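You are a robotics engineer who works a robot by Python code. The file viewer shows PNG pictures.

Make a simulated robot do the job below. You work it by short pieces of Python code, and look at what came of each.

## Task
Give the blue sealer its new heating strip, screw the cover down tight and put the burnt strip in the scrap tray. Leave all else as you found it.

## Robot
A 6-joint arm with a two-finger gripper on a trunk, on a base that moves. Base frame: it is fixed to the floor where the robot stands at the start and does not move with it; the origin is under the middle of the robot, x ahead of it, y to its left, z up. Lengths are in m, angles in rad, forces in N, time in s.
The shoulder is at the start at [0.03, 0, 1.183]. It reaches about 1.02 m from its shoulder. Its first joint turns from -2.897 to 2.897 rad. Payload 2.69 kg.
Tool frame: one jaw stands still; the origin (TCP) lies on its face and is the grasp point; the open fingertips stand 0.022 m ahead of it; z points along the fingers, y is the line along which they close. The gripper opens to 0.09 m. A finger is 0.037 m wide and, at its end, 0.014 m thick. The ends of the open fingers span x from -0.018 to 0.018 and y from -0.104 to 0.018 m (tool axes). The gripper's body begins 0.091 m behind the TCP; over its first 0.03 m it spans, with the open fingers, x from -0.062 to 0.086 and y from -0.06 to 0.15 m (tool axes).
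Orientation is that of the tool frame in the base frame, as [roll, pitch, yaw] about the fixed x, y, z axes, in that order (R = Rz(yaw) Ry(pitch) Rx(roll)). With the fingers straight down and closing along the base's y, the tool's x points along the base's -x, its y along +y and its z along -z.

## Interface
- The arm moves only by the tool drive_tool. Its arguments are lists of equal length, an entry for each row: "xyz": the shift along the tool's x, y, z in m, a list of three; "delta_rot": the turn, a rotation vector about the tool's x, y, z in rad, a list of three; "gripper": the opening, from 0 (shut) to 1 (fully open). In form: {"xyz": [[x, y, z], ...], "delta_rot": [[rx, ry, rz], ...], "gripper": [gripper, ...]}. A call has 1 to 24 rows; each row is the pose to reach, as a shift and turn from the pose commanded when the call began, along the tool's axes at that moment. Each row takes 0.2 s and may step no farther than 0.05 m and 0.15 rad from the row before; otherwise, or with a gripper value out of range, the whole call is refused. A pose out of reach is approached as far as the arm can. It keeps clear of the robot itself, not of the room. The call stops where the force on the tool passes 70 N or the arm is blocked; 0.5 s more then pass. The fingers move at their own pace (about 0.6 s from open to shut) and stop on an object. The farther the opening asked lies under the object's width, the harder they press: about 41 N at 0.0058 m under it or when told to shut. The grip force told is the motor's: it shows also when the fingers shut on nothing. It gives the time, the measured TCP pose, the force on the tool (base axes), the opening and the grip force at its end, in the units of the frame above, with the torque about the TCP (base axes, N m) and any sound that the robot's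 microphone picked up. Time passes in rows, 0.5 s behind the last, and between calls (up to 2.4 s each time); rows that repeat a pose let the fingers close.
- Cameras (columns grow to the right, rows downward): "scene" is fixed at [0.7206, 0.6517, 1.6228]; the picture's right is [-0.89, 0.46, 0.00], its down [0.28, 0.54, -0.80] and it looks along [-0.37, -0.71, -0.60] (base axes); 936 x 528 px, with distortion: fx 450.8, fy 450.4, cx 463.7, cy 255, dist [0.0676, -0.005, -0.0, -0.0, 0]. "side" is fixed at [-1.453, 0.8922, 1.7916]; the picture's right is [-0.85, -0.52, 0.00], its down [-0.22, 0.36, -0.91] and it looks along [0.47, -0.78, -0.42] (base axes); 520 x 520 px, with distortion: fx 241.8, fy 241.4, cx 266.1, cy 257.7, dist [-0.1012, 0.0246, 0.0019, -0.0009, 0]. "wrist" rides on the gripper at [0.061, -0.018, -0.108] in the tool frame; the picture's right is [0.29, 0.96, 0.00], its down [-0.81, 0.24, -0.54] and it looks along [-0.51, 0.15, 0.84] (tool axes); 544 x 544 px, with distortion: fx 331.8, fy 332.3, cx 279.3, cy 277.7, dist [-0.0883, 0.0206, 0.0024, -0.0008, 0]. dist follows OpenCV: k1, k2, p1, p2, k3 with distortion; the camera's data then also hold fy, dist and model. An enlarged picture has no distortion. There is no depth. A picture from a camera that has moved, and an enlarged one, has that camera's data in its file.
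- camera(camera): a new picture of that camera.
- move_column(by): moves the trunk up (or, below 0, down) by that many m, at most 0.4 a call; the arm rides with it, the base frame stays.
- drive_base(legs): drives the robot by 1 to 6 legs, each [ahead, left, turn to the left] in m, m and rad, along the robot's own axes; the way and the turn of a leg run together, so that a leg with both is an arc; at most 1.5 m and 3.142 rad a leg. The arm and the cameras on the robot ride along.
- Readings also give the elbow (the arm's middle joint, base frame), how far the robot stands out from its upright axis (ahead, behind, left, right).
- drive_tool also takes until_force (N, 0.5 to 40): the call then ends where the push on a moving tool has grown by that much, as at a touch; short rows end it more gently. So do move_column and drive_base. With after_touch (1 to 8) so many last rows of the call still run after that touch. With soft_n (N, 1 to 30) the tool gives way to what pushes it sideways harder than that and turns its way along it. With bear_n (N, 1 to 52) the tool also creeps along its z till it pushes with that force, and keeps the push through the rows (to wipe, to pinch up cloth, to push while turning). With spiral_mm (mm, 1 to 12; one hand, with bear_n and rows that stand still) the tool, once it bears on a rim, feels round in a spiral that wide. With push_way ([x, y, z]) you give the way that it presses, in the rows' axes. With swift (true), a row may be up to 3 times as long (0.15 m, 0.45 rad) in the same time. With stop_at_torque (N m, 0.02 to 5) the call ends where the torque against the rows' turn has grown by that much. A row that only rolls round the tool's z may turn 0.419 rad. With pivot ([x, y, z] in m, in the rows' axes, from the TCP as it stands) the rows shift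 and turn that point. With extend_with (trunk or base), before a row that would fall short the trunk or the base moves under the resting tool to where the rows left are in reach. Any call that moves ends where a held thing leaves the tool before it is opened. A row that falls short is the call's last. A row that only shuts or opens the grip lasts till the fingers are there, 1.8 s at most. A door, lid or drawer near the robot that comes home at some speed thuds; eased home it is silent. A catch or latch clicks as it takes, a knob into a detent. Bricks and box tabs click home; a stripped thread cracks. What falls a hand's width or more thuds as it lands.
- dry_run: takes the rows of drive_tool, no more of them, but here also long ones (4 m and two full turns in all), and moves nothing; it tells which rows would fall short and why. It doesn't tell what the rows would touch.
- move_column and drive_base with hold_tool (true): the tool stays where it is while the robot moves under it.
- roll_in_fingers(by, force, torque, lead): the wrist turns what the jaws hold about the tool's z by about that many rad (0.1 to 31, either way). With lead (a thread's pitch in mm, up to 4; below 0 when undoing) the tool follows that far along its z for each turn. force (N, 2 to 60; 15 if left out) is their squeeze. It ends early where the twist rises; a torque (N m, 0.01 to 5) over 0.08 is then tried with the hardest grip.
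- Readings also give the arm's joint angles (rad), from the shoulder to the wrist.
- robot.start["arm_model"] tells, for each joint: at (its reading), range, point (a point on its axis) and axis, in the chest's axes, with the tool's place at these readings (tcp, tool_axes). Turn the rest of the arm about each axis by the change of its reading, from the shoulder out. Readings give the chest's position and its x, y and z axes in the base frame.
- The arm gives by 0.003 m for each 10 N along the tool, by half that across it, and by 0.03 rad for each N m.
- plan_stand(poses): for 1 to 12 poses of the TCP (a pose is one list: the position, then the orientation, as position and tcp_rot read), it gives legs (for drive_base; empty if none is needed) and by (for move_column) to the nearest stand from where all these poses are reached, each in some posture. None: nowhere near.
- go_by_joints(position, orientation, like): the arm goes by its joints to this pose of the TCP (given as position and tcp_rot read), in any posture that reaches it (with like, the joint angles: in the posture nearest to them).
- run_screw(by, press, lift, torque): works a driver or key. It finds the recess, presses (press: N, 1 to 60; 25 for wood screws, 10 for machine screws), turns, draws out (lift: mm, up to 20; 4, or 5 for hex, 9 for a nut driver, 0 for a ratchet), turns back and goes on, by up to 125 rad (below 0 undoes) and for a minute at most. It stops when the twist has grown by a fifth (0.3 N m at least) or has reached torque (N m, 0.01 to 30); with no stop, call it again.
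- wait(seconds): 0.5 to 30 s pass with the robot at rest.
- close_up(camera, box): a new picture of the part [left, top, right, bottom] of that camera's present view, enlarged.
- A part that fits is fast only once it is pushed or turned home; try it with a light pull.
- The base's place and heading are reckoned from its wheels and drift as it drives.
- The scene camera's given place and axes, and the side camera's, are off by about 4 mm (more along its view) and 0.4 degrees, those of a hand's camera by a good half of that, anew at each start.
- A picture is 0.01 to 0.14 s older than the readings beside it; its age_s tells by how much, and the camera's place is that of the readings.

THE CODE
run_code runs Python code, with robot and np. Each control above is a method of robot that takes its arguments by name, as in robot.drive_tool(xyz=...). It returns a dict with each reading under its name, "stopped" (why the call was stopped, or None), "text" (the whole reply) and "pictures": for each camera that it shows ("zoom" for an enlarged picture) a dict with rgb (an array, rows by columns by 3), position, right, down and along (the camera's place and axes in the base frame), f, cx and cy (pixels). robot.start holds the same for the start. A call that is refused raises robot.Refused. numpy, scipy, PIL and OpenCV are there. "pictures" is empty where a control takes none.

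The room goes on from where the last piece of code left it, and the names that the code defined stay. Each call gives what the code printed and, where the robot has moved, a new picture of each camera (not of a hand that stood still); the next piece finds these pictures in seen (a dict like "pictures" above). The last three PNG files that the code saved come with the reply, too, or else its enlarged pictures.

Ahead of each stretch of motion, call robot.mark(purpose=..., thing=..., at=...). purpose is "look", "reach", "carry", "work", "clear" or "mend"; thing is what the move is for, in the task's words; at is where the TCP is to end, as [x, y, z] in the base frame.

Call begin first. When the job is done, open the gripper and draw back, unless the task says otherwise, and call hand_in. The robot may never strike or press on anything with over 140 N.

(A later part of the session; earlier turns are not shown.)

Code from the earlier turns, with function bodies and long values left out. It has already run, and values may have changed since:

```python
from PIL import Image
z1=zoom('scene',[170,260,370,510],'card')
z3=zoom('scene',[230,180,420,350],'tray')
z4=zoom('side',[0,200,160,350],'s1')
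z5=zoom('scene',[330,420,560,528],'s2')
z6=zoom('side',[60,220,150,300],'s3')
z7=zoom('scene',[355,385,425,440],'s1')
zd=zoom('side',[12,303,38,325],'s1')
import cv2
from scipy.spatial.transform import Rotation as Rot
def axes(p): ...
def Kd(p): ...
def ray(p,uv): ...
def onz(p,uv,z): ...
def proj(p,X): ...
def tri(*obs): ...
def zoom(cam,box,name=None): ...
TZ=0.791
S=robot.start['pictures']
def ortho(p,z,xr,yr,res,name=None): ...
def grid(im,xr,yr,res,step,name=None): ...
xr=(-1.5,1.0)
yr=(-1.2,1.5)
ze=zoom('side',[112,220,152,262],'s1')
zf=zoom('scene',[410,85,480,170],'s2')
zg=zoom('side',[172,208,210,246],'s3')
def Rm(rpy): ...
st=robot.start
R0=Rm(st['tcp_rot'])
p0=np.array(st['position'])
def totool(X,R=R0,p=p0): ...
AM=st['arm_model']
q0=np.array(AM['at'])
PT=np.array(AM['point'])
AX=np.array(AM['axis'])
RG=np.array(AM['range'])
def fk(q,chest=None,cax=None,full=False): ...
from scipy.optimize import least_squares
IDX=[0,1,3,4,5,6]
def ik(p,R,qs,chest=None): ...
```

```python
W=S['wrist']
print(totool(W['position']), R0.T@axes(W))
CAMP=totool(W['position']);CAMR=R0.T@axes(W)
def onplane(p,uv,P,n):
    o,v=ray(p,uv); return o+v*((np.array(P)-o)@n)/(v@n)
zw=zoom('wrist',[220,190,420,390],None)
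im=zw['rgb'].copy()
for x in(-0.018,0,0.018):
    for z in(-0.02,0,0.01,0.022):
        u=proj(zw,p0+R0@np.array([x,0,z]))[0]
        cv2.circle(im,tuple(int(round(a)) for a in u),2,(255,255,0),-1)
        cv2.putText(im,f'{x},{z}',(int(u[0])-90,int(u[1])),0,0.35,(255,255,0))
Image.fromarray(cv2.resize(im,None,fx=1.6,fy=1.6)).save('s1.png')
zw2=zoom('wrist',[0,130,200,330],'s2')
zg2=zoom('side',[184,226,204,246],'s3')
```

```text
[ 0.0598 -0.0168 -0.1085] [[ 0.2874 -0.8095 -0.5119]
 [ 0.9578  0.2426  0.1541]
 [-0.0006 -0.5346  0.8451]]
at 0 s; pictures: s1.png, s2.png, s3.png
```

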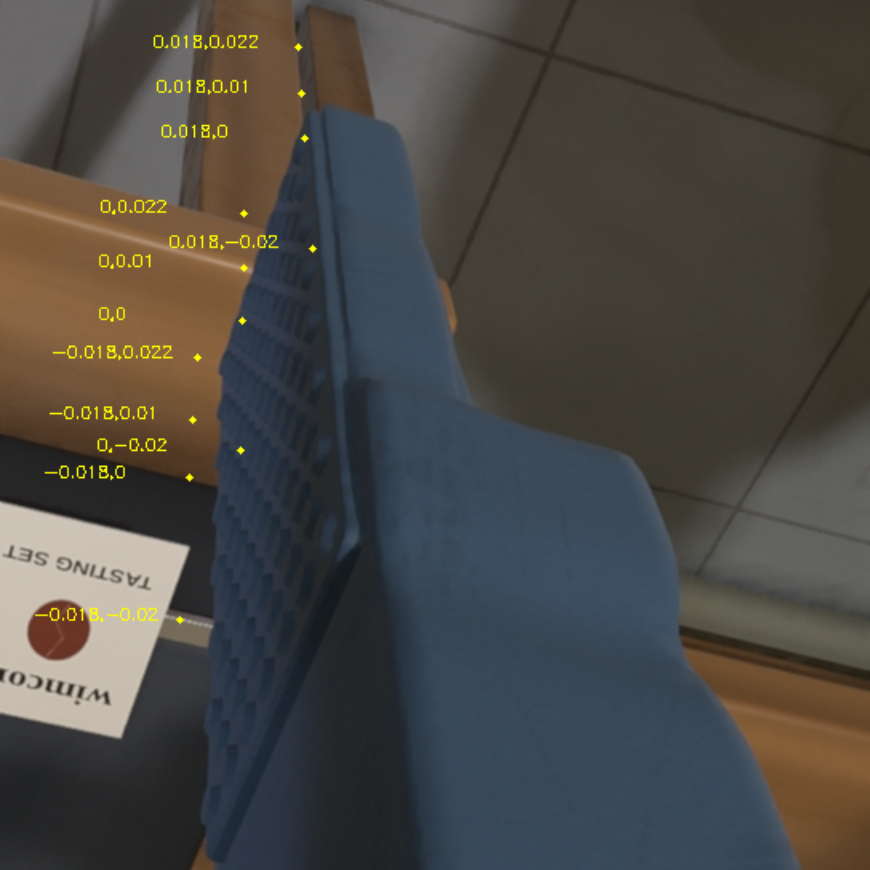

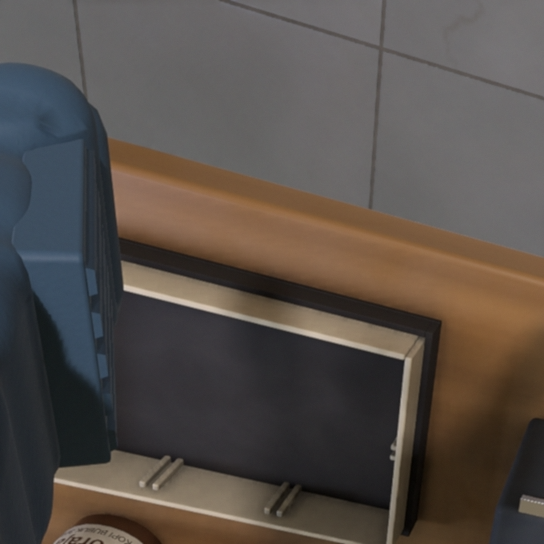

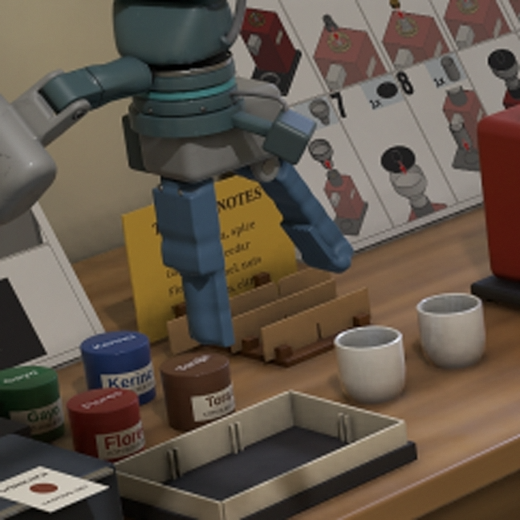

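```python
from scipy.interpolate import CubicSpline, PchipInterpolator
from scipy.spatial.transform import Slerp, RotationSpline
def Rz(a): return Rot.from_euler('z',a).as_matrix()
def Ry(a): return Rot.from_euler('y',a).as_matrix()
def Rx(a): return Rot.from_euler('x',a).as_matrix()
DOWN=np.diag([-1.,1,-1])
rad=np.radians
def Rpitch(th,yaw=0): return Rz(yaw)@Ry(-(np.pi/2-rad(th)))@DOWN   # th below horizontal, pointing +x
chest=np.array(st['chest position'])+[0.07,0.14,0]
q=q0.copy()
for n,p,R in [('mid',[0.48,0.1,1.06],DOWN),('pre',[0.5,0.72,1.0],Rpitch(65)),('grip',[0.59,0.716,0.82],Rpitch(60)),('edge',[0.48,0.716,0.82],Rpitch(60)),('e40',[0.47,0.716,0.82],Rpitch(40)),('e20',[0.47,0.716,0.82],Rpitch(20)),('hor',[0.45,0.716,0.807],Rpitch(0)),('up',[0.40,0.716,0.95],Rpitch(10)),('up2',[0.42,0.55,1.1],Rpitch(45)),('scrA',[0.603,0.13,1.0],DOWN),('scrB',[0.603,0.01,1.0],DOWN),('cover',[0.62,0.055,0.875],Rz(np.pi/2)@DOWN),('strip',[0.56,-0.256,0.83],Ry(-rad(15))@Rz(np.pi)@DOWN),('tray',[0.61,-0.36,0.83],Ry(-rad(15))@Rz(np.pi)@DOWN)]:
    q,e,ok=ik(np.array(p),R,q,chest); print(n,q,round(e,4),ok,R[:,2],fk(q,chest,full=True)[2][3])
```

```text
mid [ 0.1055  0.2131  0.      2.2778  0.      0.6508 -0.1056] 0.0 True [ 0.  0. -1.] [0.2232 0.1272 1.5719]
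pre [-1.0932  0.8655  0.      1.3738 -0.5659  0.7754  1.4777] 0.0 True [ 0.4226  0.     -0.9063] [0.2531 0.4373 1.4167]
grip [-0.9976  1.261   0.      1.1194 -0.8085  0.6197  1.6362] 0.0 True [ 0.5    0.    -0.866] [0.3154 0.4749 1.2699]
edge [-1.1443  1.1548  0.      1.3821 -0.9548  0.5916  1.9522] 0.0 True [ 0.5    0.    -0.866] [0.2595 0.4925 1.3116]
e40 [-1.2547  1.2233  0.      1.4289 -1.4451  0.824   2.4869] 0.0 True [ 0.766   0.     -0.6428] [0.2221 0.5155 1.2849]
e20 [-1.3209  1.3675  0.      1.3535 -1.6503  1.1515  2.6936] 0.0 True [ 0.9397  0.     -0.342 ] [0.1996 0.5329 1.2271]
hor [-1.3777  1.5898  0.      1.153  -1.7491  1.4962  2.7493] 0.0 True [ 1.  0. -0.] [0.1771 0.5375 1.1367]
up [-1.4563  1.1478  0.      1.5594 -1.6004  1.3645  2.7001] 0.0 True [ 0.9848  0.     -0.1736] [0.1435 0.5238 1.3143]
up2 [-1.2149  0.3722  0.      2.1385 -1.2528  0.7723  2.2267] 0.0 True [ 0.7071  0.     -0.7071] [0.1636 0.313  1.5473]
scrA [ 0.0204  0.5442  0.      1.9409 -3.1415 -0.6565  3.1211] 0.0 False [ 0.  0. -1.] [0.3432 0.1353 1.5104]
scrB [ 0.2532  0.5728  0.      1.8854 -3.1415 -0.6834  2.8883] 0.0 False [ 0.  0. -1.] [0.3444 0.0769 1.5033]
cover [ 0.1623  0.8246  0.      1.8535 -3.1415 -0.4635  1.4084] 0.0 False [ 0.  0. -1.] [0.4199 0.0878 1.4302]
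strip [ 0.7821  0.9806  0.      1.6961 -2.5456 -0.331  -1.3352] 0.0 True [ 0.2588  0.     -0.9659] [ 0.3542 -0.1127  1.3768]
tray [ 0.8395  1.1659  0.      1.2275 -2.7932 -0.5997 -1.1136] 0.0 True [ 0.2588  0.     -0.9659] [ 0.3589 -0.1488  1.3073]
at 0 s; pictures: none, as the robot has not moved
```

```python
LOG=[]
def show(r):
    global last
    last=r; LOG.append({k:v for k,v in r.items() if k!='pictures'})
    print('t',r.get('clock'),'stopped',r['stopped'],'pos',r['position'],'rot',r['tcp_rot'],'F',r['ft_force'],'T',r['torque'],'w',r['gripper_width'],'g',r['grip_force'],'q',r['joint angles'])
    known=('clock','position','tcp_rot','ft_force','torque','gripper_width','grip_force','joint angles','elbow','trunk travel','robot x','stands out','chest ')
    ex=[l for l in r['text'].split('\n') if not l.startswith(known)]
    if ex: print('  >>',ex)
    return r
robot.mark(purpose='reach',thing='screwdriver',at=[0.59,0.716,0.82])
r=show(robot.drive_base(legs=[[0.07,0.14,0]]))
print(r['text'], r['pictures'].keys())
```

```text
t 1.8 stopped None pos [0.2695, -0.3594, 1.0436] rot [3.14, 0.001, 3.141] F [0.1, 0.3, -0.3] T [0.02, 0.0, 0.01] w 0.0898 g 0.1 q [1.241, 0.504, 0.0, 1.85, -0.002, 0.785, -1.239]
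clock: 1.8
position: [0.2695, -0.3594, 1.0436]
tcp_rot: [3.14, 0.001, 3.141]
ft_force: [0.1, 0.3, -0.3]
torque: [0.02, 0.0, 0.01]
gripper_width: 0.0898
grip_force: 0.1
joint angles: [1.241, 0.504, 0.0, 1.85, -0.002, 0.785, -1.239]
elbow: [0.1745, -0.0813, 1.5165]
trunk travel left (down, up): [-0.252, 0.288]
robot x, y, heading: [0.0718, 0.1384, -0.001]
stands out: [0.287, 0.27, 0.27, 0.605]
chest position: [0.0711, 0.1372, 1.1829]
chest axes: [[1.0, 0.0, -0.0014], [0.0, 1.0, 0.0022], [0.0014, -0.0022, 1.0]] dict_keys([])
at 2 s; pictures: scene, wrist, side
```

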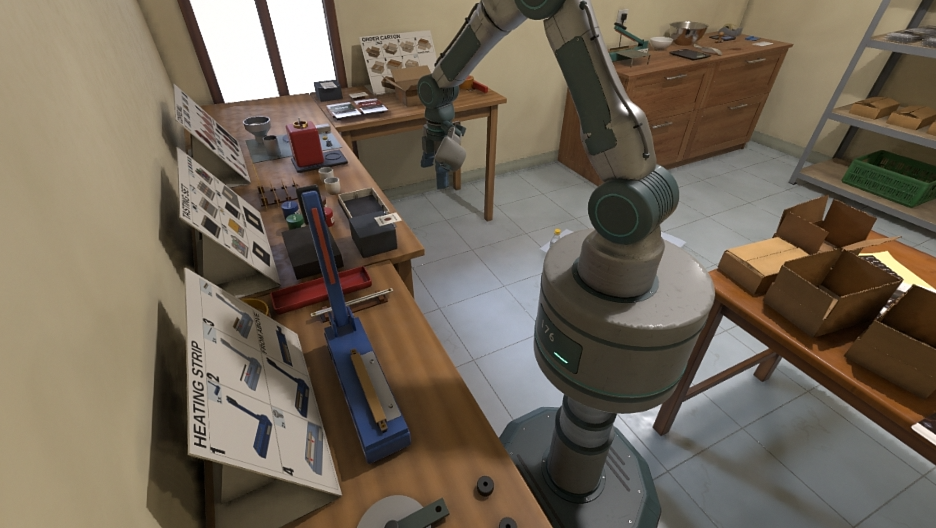

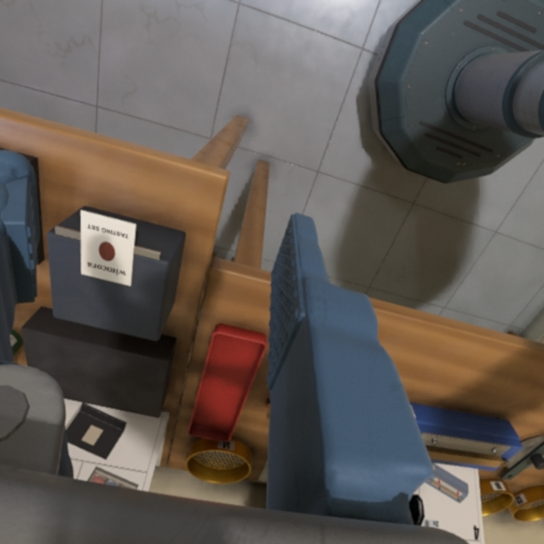

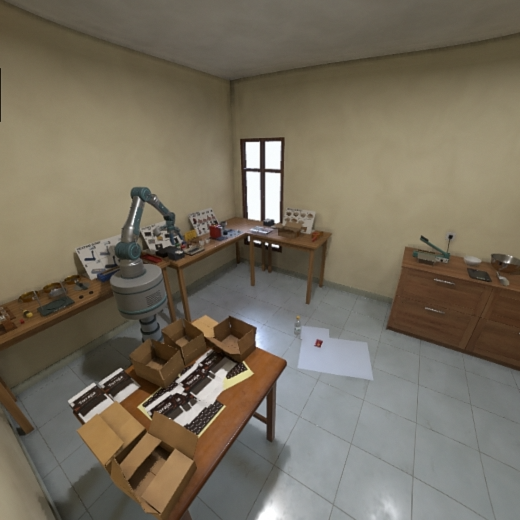

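```python
PICS={}
PICS['w0']=S['wrist'];PICS['w1']=seen['wrist']
PICS['w1z']=zoom('wrist',[160,300,300,490],'s1')
print(totool(seen['wrist']['position'],Rm(last['tcp_rot']),np.array(last['position'])))
cmd={'p':np.array(last['position']),'R':Rm(last['tcp_rot']),'g':1.0}
def sync(r=None):
    r=r or last
    cmd['p']=np.array(r['position'],float);cmd['R']=Rm(r['tcp_rot'])
def plan(wps,v=0.04,w=0.12,nmin=2,ease=True):
    """wps: (p,R,g) with None = keep; a smooth path through them, as absolute rows"""
    P=[cmd['p']];Rs=[cmd['R']];G=[cmd['g']]
    for p,R,g in wps:
        P.append(P[-1] if p is None else np.array(p,float));Rs.append(Rs[-1] if R is None else R);G.append(G[-1] if g is None else g)
    P=np.array(P);Q=Rot.from_matrix(np.array(Rs))
    d=[max(np.linalg.norm(P[i+1]-P[i])/v,(Q[i].inv()*Q[i+1]).magnitude()/w,1e-2) for i in range(len(P)-1)]
    s=np.r_[0,np.cumsum(d)]
    fp=PchipInterpolator(s,P);fr=Slerp(s,Q)
    ss=np.linspace(0,s[-1],600);pp=fp(ss);qq=fr(ss)
    c=np.r_[0,np.cumsum(np.maximum(np.linalg.norm(np.diff(pp,axis=0),axis=1)/v,(qq[:-1].inv()*qq[1:]).magnitude()/w)+1e-7)]
    L=c[-1];n=max(nmin,int(np.ceil(L+(1 if ease else 0))))
    stp=np.ones(n)
    if ease and n>=3: stp[0]=stp[-1]=0.5
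    u=np.cumsum(stp)/stp.sum()*L
    sk=np.clip(np.interp(u,c,ss),0,s[-1]);sk[-1]=s[-1]
    return [(fp(t),fr(t).as_matrix(),float(np.interp(t,s,G))) for t in sk]
def torows(rows):
    return dict(xyz=[(cmd['R'].T@(p-cmd['p'])).tolist() for p,R,g in rows],delta_rot=[Rot.from_matrix(cmd['R'].T@R).as_rotvec().tolist() for p,R,g in rows],gripper=[float(np.clip(g,0,1)) for p,R,g in rows])
def run(rows,**kw):
    k=int(np.ceil(len(rows)/24));m=int(np.ceil(len(rows)/k))
    for i in range(0,len(rows),m):
        part=rows[i:i+m]
        r=show(robot.drive_tool(**torows(part),**kw))
        cmd['g']=part[-1][2]
        if r['stopped']:
            sync(r);return r
        cmd['p'],cmd['R']=np.array(part[-1][0]),part[-1][1]
    print('  err mm',(np.array(r['position'])-cmd['p'])*1e3,'mrad',Rot.from_matrix(Rm(r['tcp_rot'])@cmd['R'].T).as_rotvec()*1e3)
    return r
def go(wps,v=0.04,w=0.12,nmin=2,**kw): return run(plan(wps,v,w,nmin),**kw)
def check(rows):
    q=np.array(last['joint angles']);ch=np.array(last['chest position'])
    for i,(p,R,g) in enumerate(rows):
        q,e,ok=ik(p,R,q,ch)
        if i%3==0 or i==len(rows)-1 or not ok or e>1e-3: print(i,p,q,ok,round(e,4))
    if len(rows)<=24: print(robot.dry_run(**torows(rows))['text'][:400])
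rows=plan([([0.45,-0.08,1.05],DOWN,None),([0.52,0.22,1.05],DOWN,None)],v=0.045)
check(rows)
r=run(rows)
print(r['pictures'].keys())
```

```text
[ 0.0591 -0.0171 -0.1082]
0 [ 0.2839 -0.3435  1.0442] [ 1.2075  0.4949  0.      1.8708  0.002   0.7771 -1.2084] True 0.0
3 [ 0.3639 -0.2427  1.0475] [ 0.9672  0.3912  0.      2.0395  0.0015  0.7114 -0.9681] True 0.0
6 [ 0.4288 -0.1317  1.0497] [ 0.6907  0.3162  0.      2.156   0.0005  0.6696 -0.6911] True 0.0
9 [ 0.4731 -0.0109  1.05  ] [ 0.3846  0.271   0.      2.2272  0.      0.6436 -0.3846] True 0.0
12 [0.5053 0.1138 1.05  ] [ 0.0654  0.2779  0.      2.2163  0.      0.6476 -0.0654] True 0.0
15 [0.52 0.22 1.05] [-0.1873  0.3174  0.      2.153  -0.      0.6713  0.1872] True 0.0
every row is in reach
t 6.0 stopped None pos [0.5199, 0.2208, 1.0493] rot [3.141, 0.001, 3.141] F [0.2, -0.8, 0.2] T [-0.01, 0.0, -0.01] w 0.0898 g 0.0 q [-0.192, 0.312, 0.0, 2.159, 0.002, 0.67, 0.192]
  >> ["joints allow a turn about the tool's z of: [2.793, -3.142]"]
  err mm [-0.1  0.8 -0.7] mrad [ 0.5924 -1.0002 -0.5924]
dict_keys([])
at 6 s; pictures: scene, wrist, side, s1.png
```

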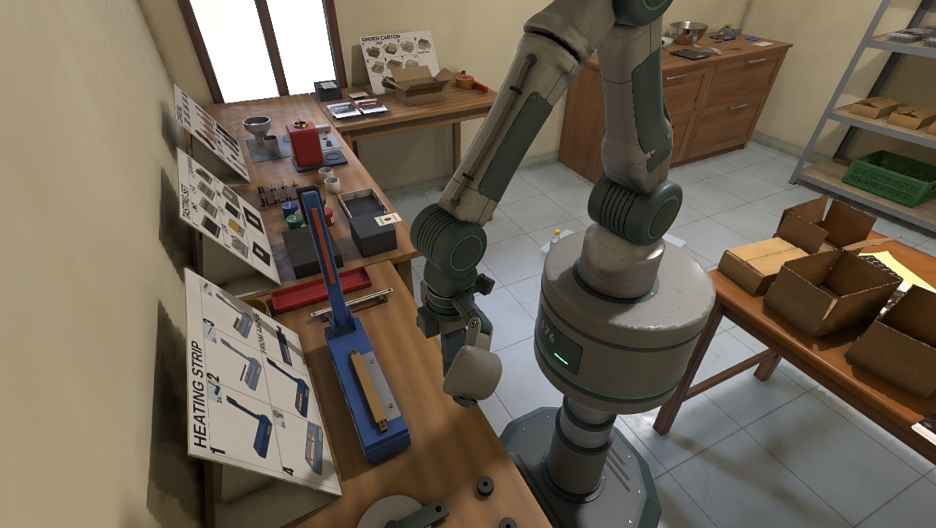

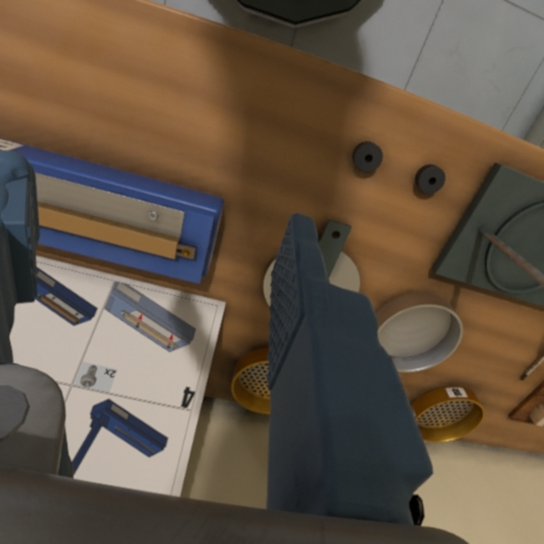

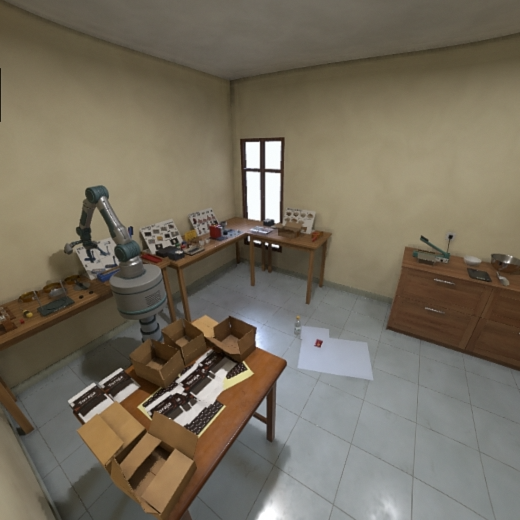

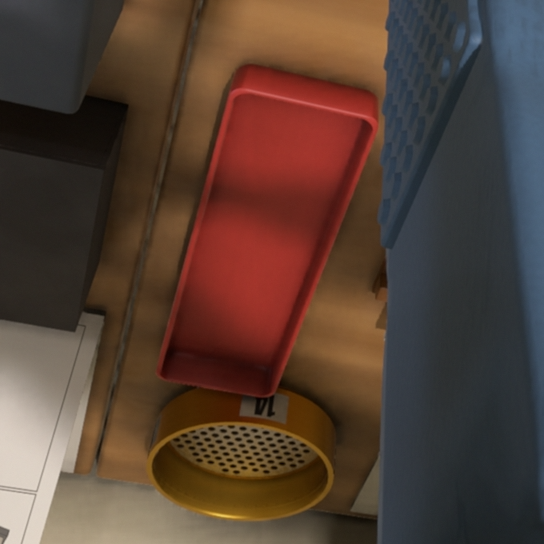

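```python
PICS['w2']=seen['wrist']
print(totool(seen['wrist']['position'],Rm(last['tcp_rot']),np.array(last['position'])))
PICS['w2a']=zoom('wrist',[125,180,235,290],'s1')
PICS['w2b']=zoom('wrist',[310,120,460,270],'s2')
PICS['w2c']=zoom('wrist',[20,250,230,460])
Image.fromarray(cv2.resize(PICS['w2c']['rgb'][::-1,::-1],None,fx=1.5,fy=1.5)).save('s3.png')
PICS['w2d']=zoom('wrist',[490,340,544,394])
PICS['w2e']=zoom('wrist',[135,195,175,235])
PICS['w2f']=zoom('wrist',[165,230,205,270])
PICS['sd2']=zoom('side',[55,220,110,275])
PICS['sc2']=zoom('scene',[400,260,520,420])
```

```text
[ 0.0604 -0.0182 -0.108 ]
at 6 s; pictures: s1.png, s2.png, s3.png
```

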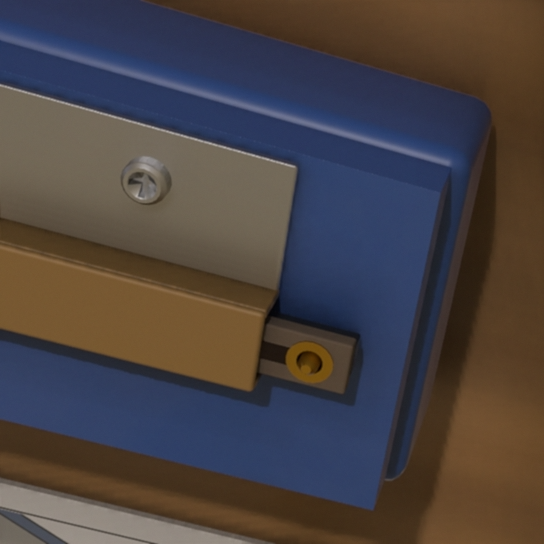

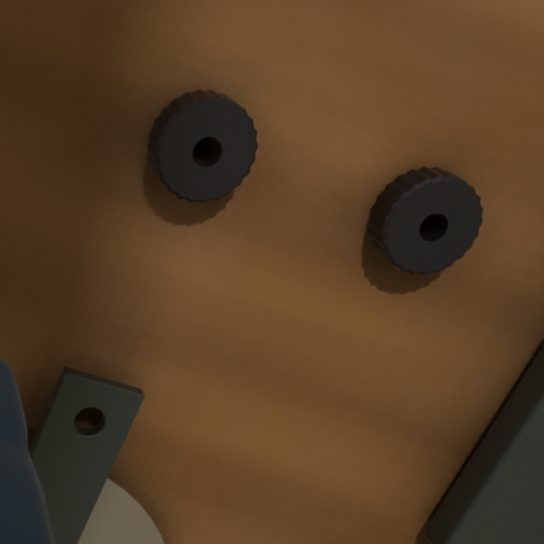

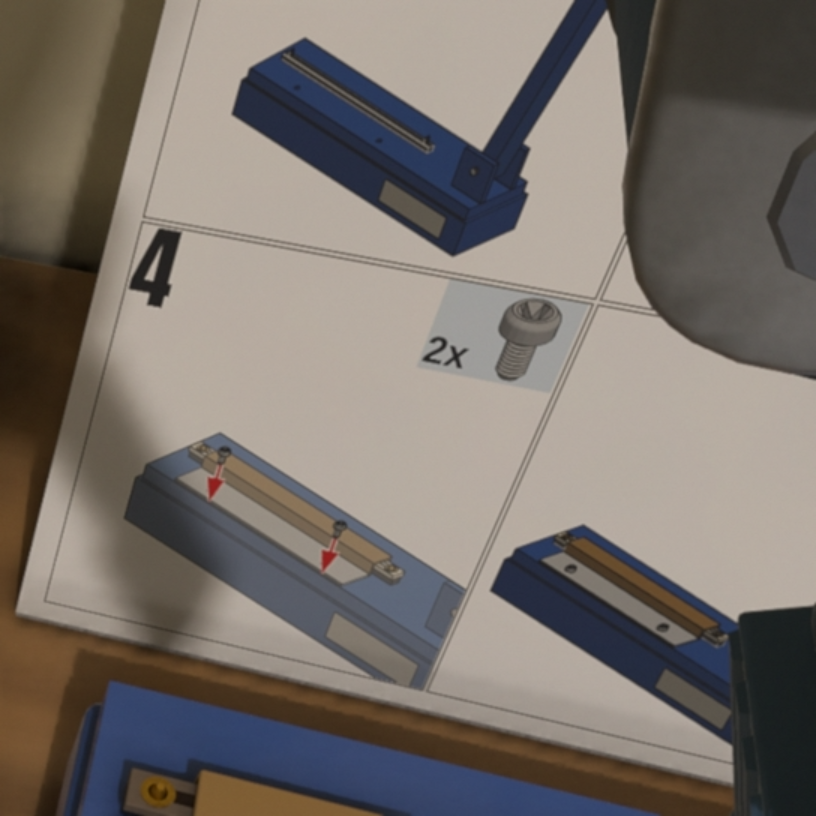

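```python
print('screwA',tri((z7,(474.5,190)),(PICS['w2a'],(143,185))))
print('pinA',tri((z7,(403,387)),(PICS['w2a'],(309.5,362.5))))
print('deck corner',tri((z7,(638,408)),(PICS['w2a'],(443,192))))
print('knob1',tri((z5,(631,347)),(PICS['w2b'],(207,151))))
print('knob2',tri((z5,(722,513)),(PICS['w2b'],(433.5,227.5))))
print('tip',tri((zd,(168,171)),(PICS['w2'],(521,379))))
print('rod',tri((z4,(207,276)),(PICS['w2'],(543,279))))
rows=plan([([0.50,0.47,1.07],Rpitch(80),0.85),([0.49,0.68,1.06],Rpitch(68),0.7),([0.495,0.735,1.0],Rpitch(62),0.65)],v=0.045)
check(rows)
r=run(rows)
```

```text
screwA (array([0.6049, 0.122 , 0.8658]), [2.1146615985469494e-05, 2.1146615985398682e-05])
pinA (array([0.6326, 0.1592, 0.8693]), [5.919480351486304e-05, 5.9194803514907926e-05])
deck corner (array([0.5926, 0.1776, 0.8589]), [3.624334255160993e-05, 3.624334255174496e-05])
knob1 (array([0.5033, 0.3118, 0.8125]), [0.0010146053394860168, 0.0010146053394859984])
knob2 (array([0.5037, 0.3873, 0.8119]), [0.0012517887436131819, 0.0012517887436130993])
tip (array([0.7473, 0.7115, 0.7987]), [0.004028660637243622, 0.00402866063724358])
rod (array([0.5342, 0.4525, 0.9555]), [0.014832545637536191, 0.014832545637536242])
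0 [0.518  0.2407 1.053 ] [-0.2347  0.3081  0.      2.1582 -0.0055  0.6613  0.2389] True 0.0
3 [0.5072 0.3655 1.0663] [-0.5296  0.3194  0.      2.0959 -0.0859  0.6404  0.5962] True 0.0
6 [0.4987 0.4912 1.0699] [-0.7819  0.4205  0.      1.9287 -0.2234  0.6652  0.9492] True 0.0
9 [0.4917 0.617  1.0658] [-0.9819  0.587   0.      1.6734 -0.3907  0.7414  1.2533] True 0.0
12 [0.4933 0.7239 1.0178] [-1.1141  0.8357  0.      1.3885 -0.599   0.795   1.5141] True 0.0
13 [0.495 0.735 1.   ] [-1.1262  0.8837  0.      1.3542 -0.6404  0.7885  1.5595] True 0.0
every row is in reach
t 9.3 stopped None pos [0.4942, 0.737, 0.9995] rot [-3.132, 0.486, -3.136] F [0.1, -0.5, 0.4] T [-0.03, 0.02, 0.04] w 0.0592 g 0.1 q [-1.129, 0.883, 0.0, 1.346, -0.632, 0.801, 1.55]
  >> ["joints allow a turn about the tool's z of: [1.396, -4.538]"]
  err mm [-0.8  2.  -0.5] mrad [-8.4834  2.6685  1.1005]
at 9 s; pictures: scene, wrist, side
```

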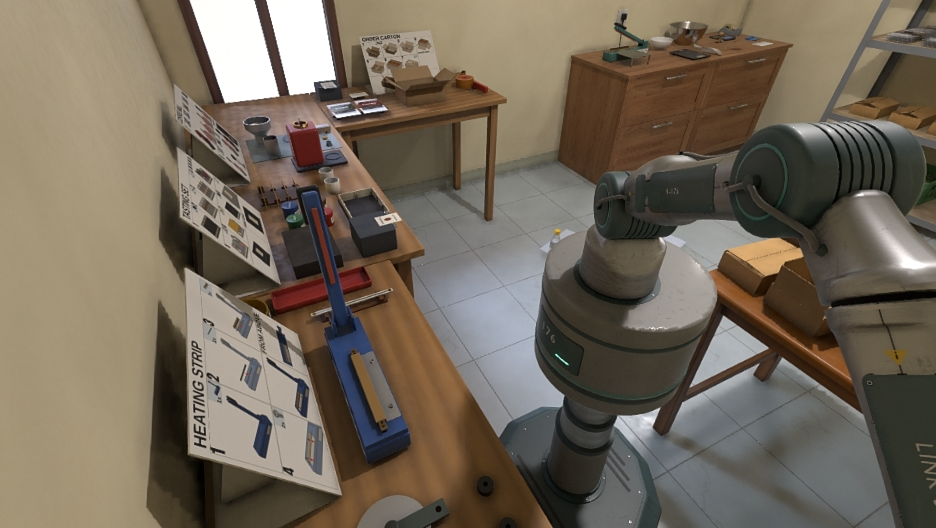

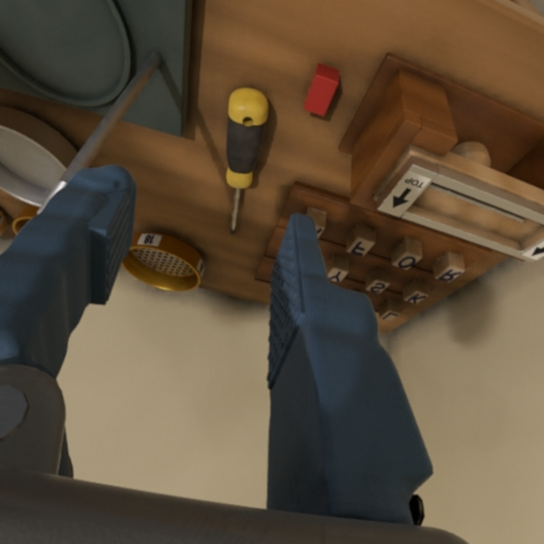

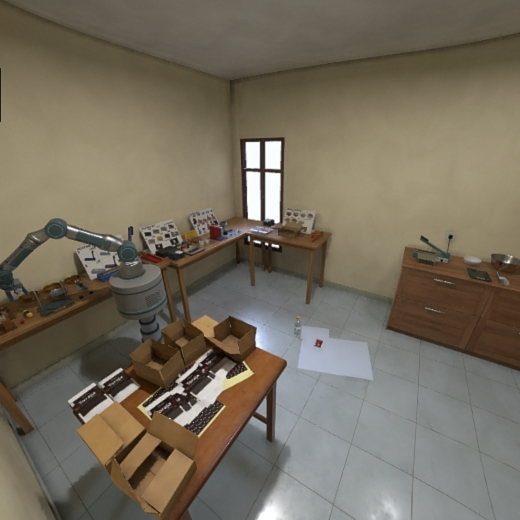

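```python
PICS['w3']=seen['wrist']
print(totool(seen['wrist']['position'],Rm(last['tcp_rot']),np.array(last['position'])))
PICS['w3a']=zoom('wrist',[160,75,330,245],'s1')
PICS['w3b']=zoom('wrist',[210,195,255,240],'s2')
PICS['w3c']=zoom('wrist',[290,20,544,290],'s3')
```

```text
[ 0.0595 -0.0175 -0.1084]
at 9 s; pictures: s1.png, s2.png, s3.png
```

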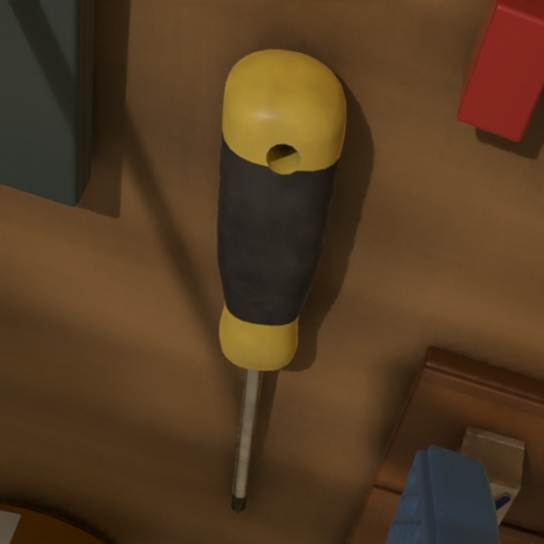

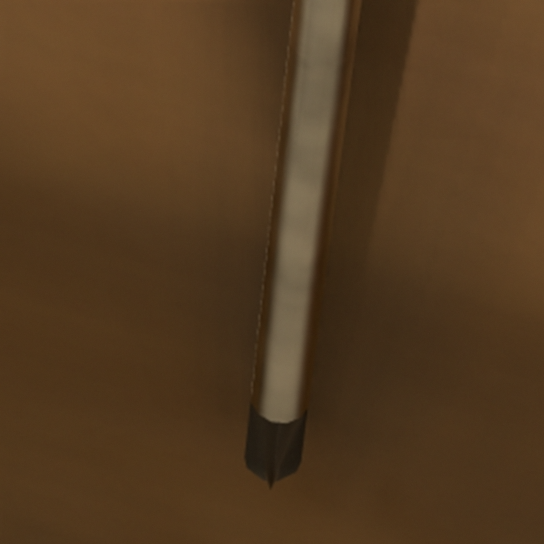

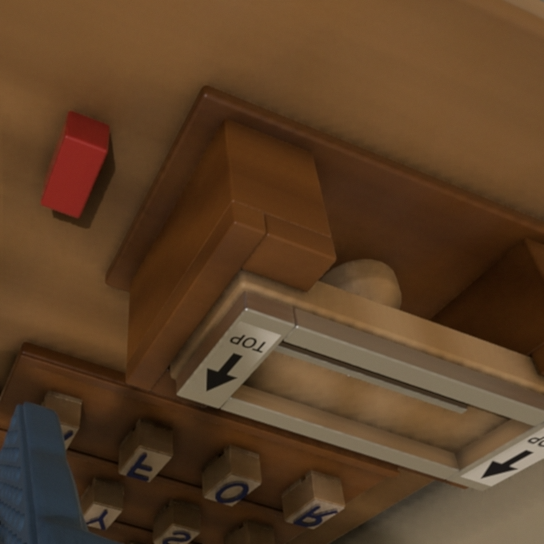

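```python
Image.fromarray(PICS['w2d']['rgb']).save('s1.png')
PICS['sd3']=zoom('side',[0,270,60,345],'s2')
Image.fromarray(PICS['sd2']['rgb']).save('s3.png')
```

```text
at 9 s; pictures: s1.png, s2.png, s3.png
```

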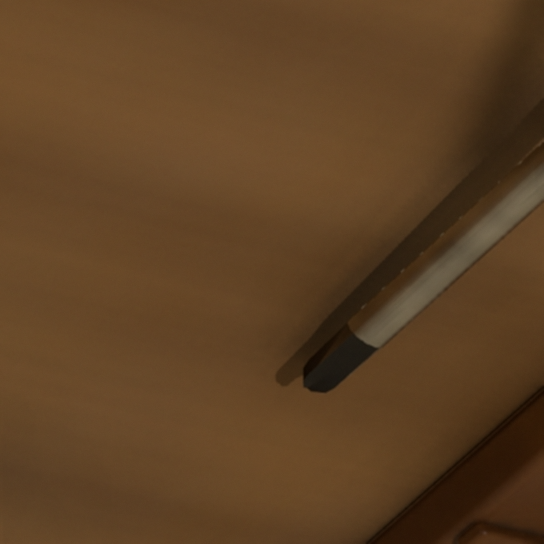

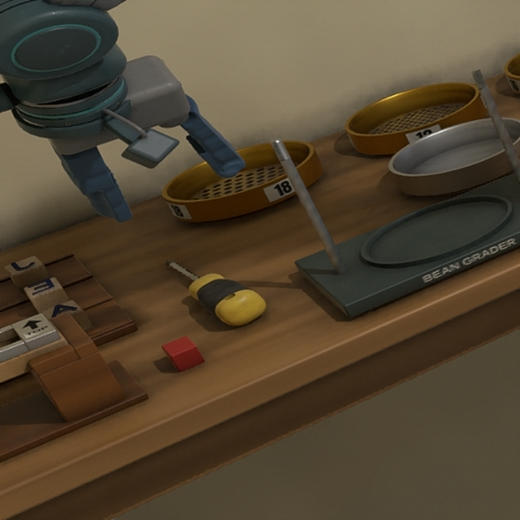

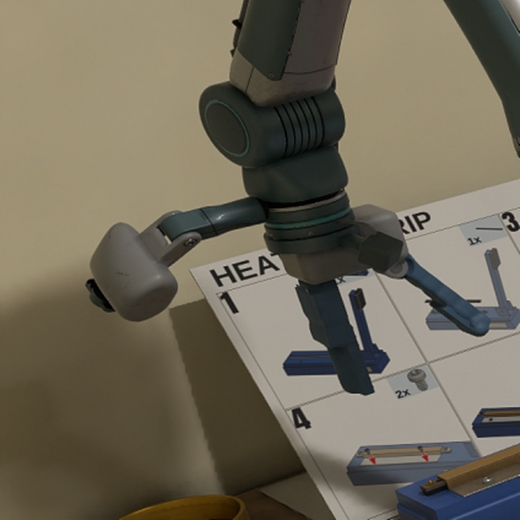

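```python
P=PICS
print('tip',tri((P['w3b'],(270,488)),(P['w2d'],(305,387))))
print('tip collar',tri((P['w3b'],(279,408)),(P['w2d'],(362,335))))
print('hole',tri((P['w3a'],(283,158)),(zd,(311,246))))
print('cube top corner',tri((P['w3c'],(108,148)),(zd,(178,375))),tri((P['w3c'],(42,204)),(zd,(210,336))))
print('stand base corner',tri((P['w3c'],(205,90)),(P['sd3'],(146,396))))
print('stand top corner',tri((P['w3c'],(233,203)),(P['sd3'],(90,351))))
print('stand top corner2',tri((P['w3c'],(335,258)),(P['sd3'],(31,370))))
print('TOP',tri((P['w3c'],(222,372)),(P['sd3'],(35,326))))
print('rack corner',tri((P['w3a'],(428,360)),(P['sd3'],(134,320))))
print('green corner',tri((P['w3a'],(77,206)),(P['sd3'],(294,262))))
print('rod foot',tri((P['w3'],(155,60)),(P['sd3'],(340,269))))
for z in(0.805,0.81,0.815):
    print(z,'L',onz(P['w3a'],(222,130),z),'R',onz(P['w3a'],(343,140),z),'neck',onz(P['w3a'],(252,368),z),'butt',onz(P['w3a'],(287,58),z))
xr=(0.45,0.8);yr=(0.6,0.82)
grid(ortho(P['w3'],0.812,xr,yr,0.0004),xr,yr,0.0004,0.02,'s1');
# lamp outline in tool frame from side view at pose 2
R2=Rm(LOG[1]['tcp_rot']);p2=np.array(LOG[1]['position'])
for uv in [(140,321),(175,300),(86,290),(92,265),(122,223),(358,392),(165,220)]:
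    print(uv,totool(onplane(P['sd2'],uv,p2,R2[:,0]),R2,p2))
Image.fromarray(P['sc2']['rgb']).save('s2.png')
```

```text
tip (array([0.7512, 0.7123, 0.805 ]), [0.002238439847289877, 0.002238439847289677])
tip collar (array([0.7358, 0.7113, 0.8058]), [0.0021207398236180873, 0.0021207398236180106])
hole (array([0.5719, 0.7004, 0.8157]), [0.0023296959185296865, 0.0023296959185296925])
cube top corner (array([0.515 , 0.7594, 0.8118]), [0.0033804697911828056, 0.003380469791182976]) (array([0.5499, 0.743 , 0.8055]), [0.0031645468150167024, 0.0031645468150167237])
stand base corner (array([0.4918, 0.7886, 0.7931]), [0.0036377107954275625, 0.003637710795427845])
stand top corner (array([0.4967, 0.8016, 0.8547]), [0.0020044096386257135, 0.0020044096386256645])
stand top corner2 (array([0.4964, 0.8392, 0.862 ]), [0.005055887946178174, 0.005055887946178036])
TOP (array([0.5405, 0.8222, 0.8813]), [0.006080071933064727, 0.006080071933064894])
rack corner (array([0.6396, 0.7612, 0.7999]), [0.0038179797513075964, 0.0038179797513074034])
green corner (array([0.6243, 0.6408, 0.7989]), [9.765914336603345e-05, 9.765914336605631e-05])
rod foot (array([0.5469, 0.6222, 0.8095]), [0.0009148657588819424, 0.0009148657588819718])
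0.805 L [0.5774 0.6837 0.805 ] R [0.5683 0.7174 0.805 ] neck [0.6655 0.7057 0.805 ] butt [0.551  0.6979 0.805 ]
0.81 L [0.5739 0.6844 0.81  ] R [0.5649 0.7174 0.81  ] neck [0.6603 0.706  0.81  ] butt [0.548  0.6984 0.81  ]
0.815 L [0.5704 0.6851 0.815 ] R [0.5615 0.7175 0.815 ] neck [0.6551 0.7063 0.815 ] butt [0.5449 0.6988 0.815 ]
(140, 321) [ 0.      0.1363 -0.0878]
(175, 300) [-0.      0.1088 -0.0968]
(86, 290) [-0.      0.1619 -0.125 ]
(92, 265) [-0.      0.1521 -0.1436]
(122, 223) [-0.      0.1235 -0.1708]
(358, 392) [-0.      0.0061  0.0318]
(165, 220) [-0.      0.0956 -0.1644]
at 9 s; pictures: s1.png, s2.png
```

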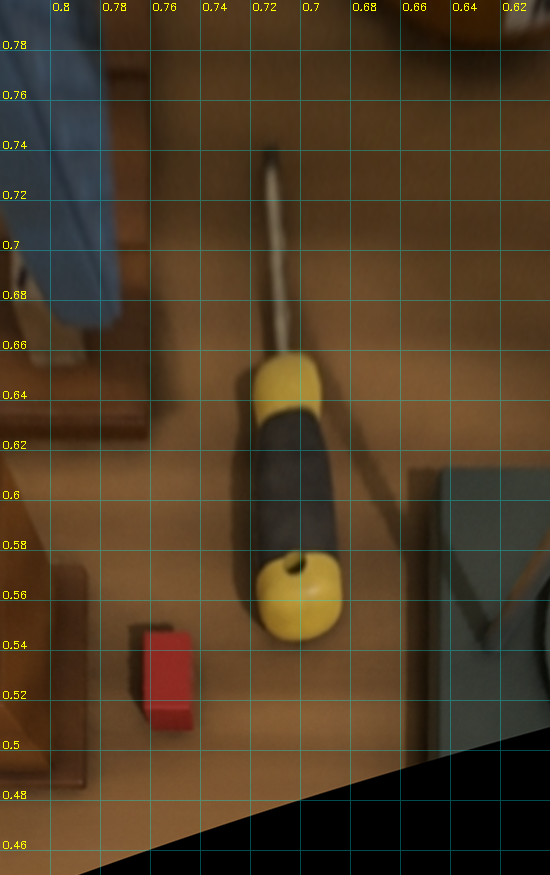

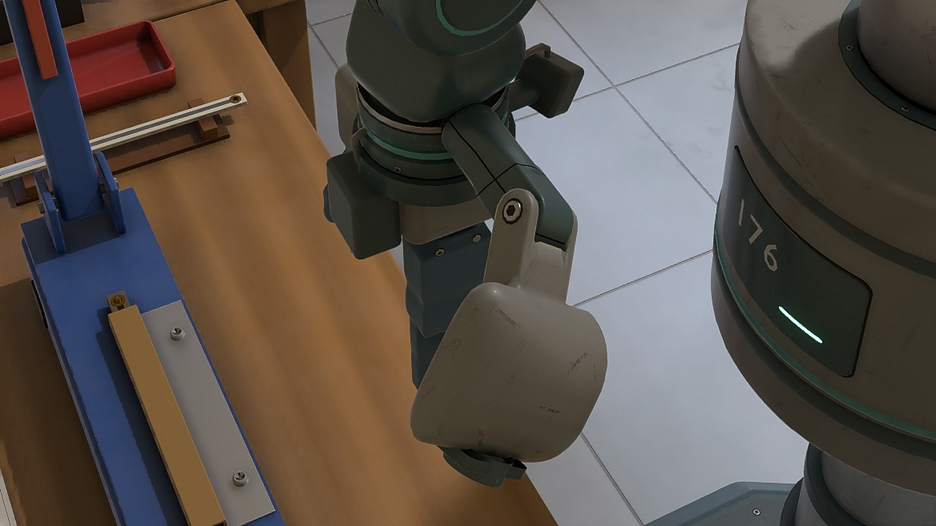

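```python
SD0=dict(butt=np.array([0.547,0.6995]),tip=np.array([0.751,0.712]))
Rg=Rpitch(80,0.05)
robot.mark(purpose='reach',thing='screwdriver',at=[0.592,0.721,0.826])
rows=plan([([0.565,0.721,0.93],Rg,0.52),([0.590,0.7205,0.845],Rg,0.5)],v=0.035)
check(rows)
r=run(rows)
```

```text
0 [0.5081 0.732  0.9915] [-1.0903  0.8967  0.      1.3368 -0.5718  0.7762  1.4701] True 0.0
3 [0.5691 0.7209 0.9212] [-0.9304  1.1097  0.      1.0434 -0.174   0.8842  0.9837] True 0.0
6 [0.59   0.7205 0.845 ] [-0.9071  1.2747  0.      0.9137 -0.1763  0.8461  0.9669] True 0.0
every row is in reach
t 11.8 stopped None pos [0.5891, 0.7208, 0.843] rot [-3.139, 0.175, -3.092] F [0.2, 0.1, 0.9] T [-0.01, -0.01, 0.01] w 0.0459 g 0.1 q [-0.915, 1.276, 0.0, 0.901, -0.176, 0.855, 0.976]
  >> ["joints allow a turn about the tool's z of: [1.92, -3.84]"]
  err mm [-0.9  0.3 -2. ] mrad [-2.5267 -0.5936 -0.8582]
at 12 s; pictures: scene, wrist, side
```

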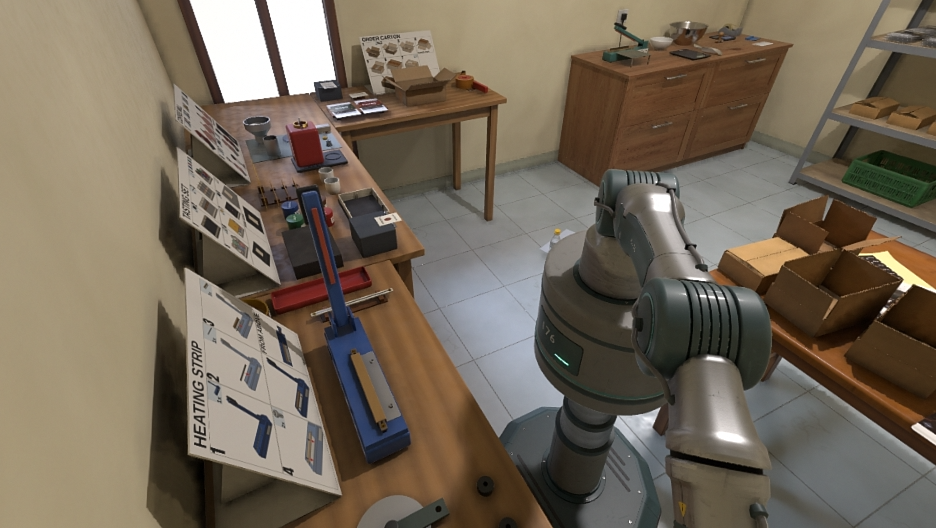

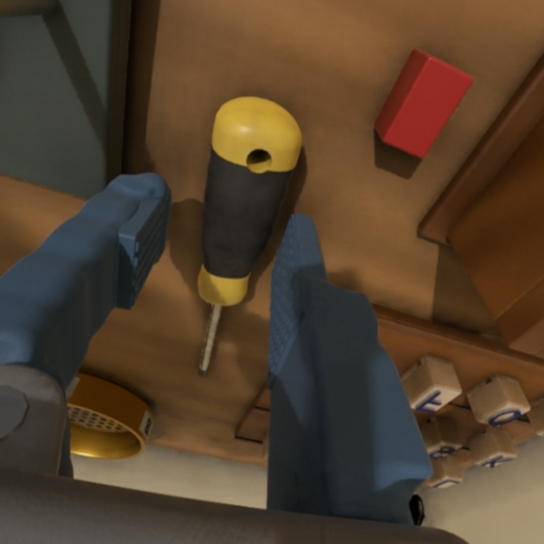

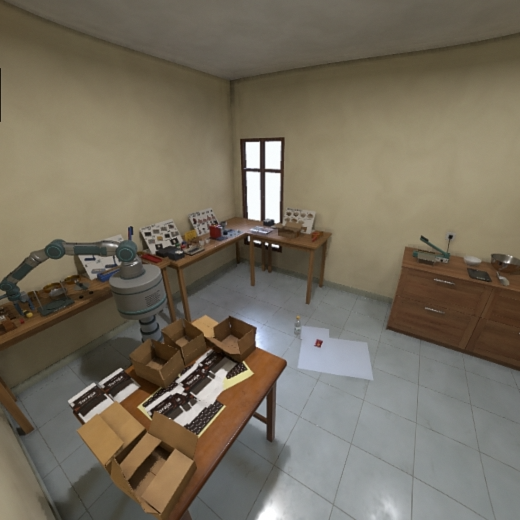

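```python
P['w4']=seen['wrist']
print(totool(seen['wrist']['position'],Rm(last['tcp_rot']),np.array(last['position'])))
P['w4a']=zoom('wrist',[100,85,400,385],'s1')
P['w4b']=zoom('wrist',[340,40,544,250],'s2')
P['sd4']=zoom('side',[0,280,60,345],'s3')
print('hole',tri((P['w3a'],(283,158)),(P['w4'],(259,161))))
print('tip',tri((P['w3b'],(270,488)),(P['w4'],(202,376))))
print('cube',tri((P['w3c'],(42,204)),(P['w4'],(383,140))),tri((P['w3c'],(108,148)),(P['w4'],(473,79))),tri((P['w3c'],(70,112)),(P['w4'],(413,48))))
print('stand base',tri((P['w3c'],(106,279)),(P['w4'],(419,232))))
```

```text
[ 0.0603 -0.0166 -0.1096]
hole (array([0.5547, 0.7039, 0.8396]), [0.0004700106164642255, 0.0004700106164640995])
tip (array([0.7769, 0.713 , 0.7886]), [0.0008727919059438169, 0.000872791905943581])
cube (array([0.5396, 0.7435, 0.8225]), [0.00115964347201119, 0.0011596434720112113]) (array([0.5114, 0.7608, 0.8203]), [0.0006746926443642401, 0.0006746926443643006]) (array([0.5113, 0.7433, 0.8047]), [0.0011787061692795874, 0.0011787061692797253])
stand base (array([0.5759, 0.788 , 0.8051]), [0.0007079386899606723, 0.0007079386899608864])
at 12 s; pictures: s1.png, s2.png, s3.png
```

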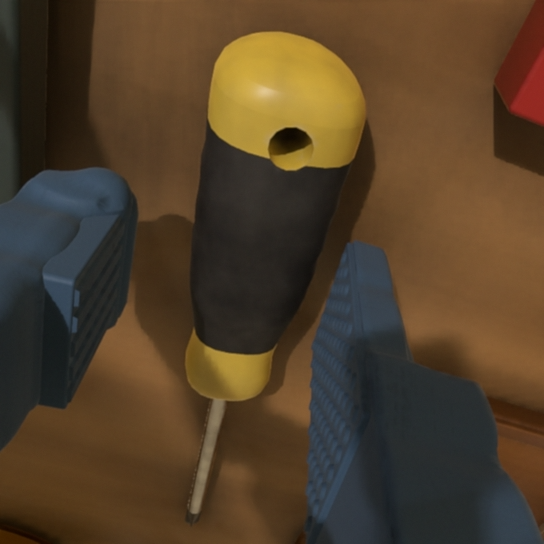

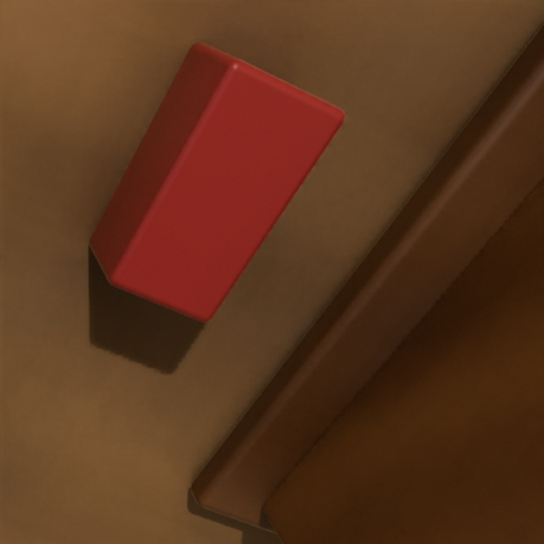

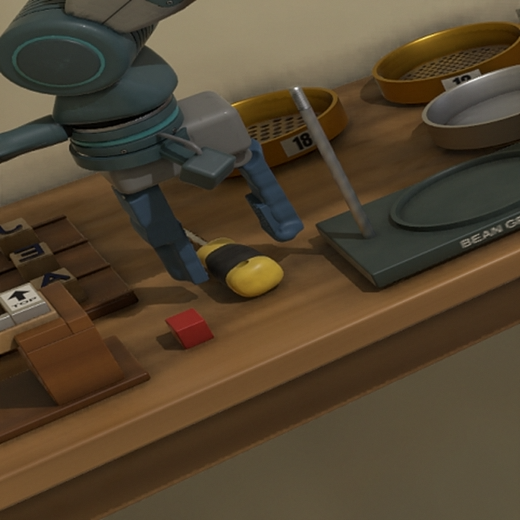

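```python
def line(d,n,g=None,R=None):
    return [(cmd['p']+np.array(d)*(i+1)/n,cmd['R'] if R is None else R,cmd['g'] if g is None else g) for i in range(n)]
def grip(g,n=1): return run([(cmd['p'],cmd['R'],g)]*n)
r=run(line([0,0,-0.028],8),until_force=3)
print(r['text'])
```

```text
t 13.8 stopped stopped in row 8: the force on the tool changed by as much as was asked; the commanded pose now lies on the row's line, as far along as the tool got pos [0.5879, 0.7215, 0.8239] rot [-3.139, 0.174, -3.092] F [0.9, -1.9, -0.3] T [0.0, 0.02, 0.02] w 0.0459 g 0.1 q [-0.916, 1.314, 0.0, 0.876, -0.18, 0.843, 0.979]
  >> ["joints allow a turn about the tool's z of: [1.92, -3.84]", "stopped in row 8: the force on the tool changed by as much as was asked; the commanded pose now lies on the row's line, as far along as the tool got"]
clock: 13.8
position: [0.5879, 0.7215, 0.8239]
tcp_rot: [-3.139, 0.174, -3.092]
ft_force: [0.9, -1.9, -0.3]
torque: [0.0, 0.02, 0.02]
gripper_width: 0.0459
grip_force: 0.1
joint angles: [-0.916, 1.314, 0.0, 0.876, -0.18, 0.843, 0.979]
elbow: [0.3453, 0.4549, 1.2452]
joints allow a turn about the tool's z of: [1.92, -3.84]
trunk travel left (down, up): [-0.252, 0.288]
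robot x, y, heading: [0.0718, 0.1382, -0.001]
stands out: [0.574, 0.27, 0.748, 0.27]
chest position: [0.0721, 0.1425, 1.1824]
chest axes: [[1.0, -0.0003, -0.0029], [0.0003, 1.0, -0.0031], [0.0029, 0.003, 1.0]]
stopped in row 8: the force on the tool changed by as much as was asked; the commanded pose now lies on the row's line, as far along as the tool got
at 14 s; pictures: scene, wrist, side
```

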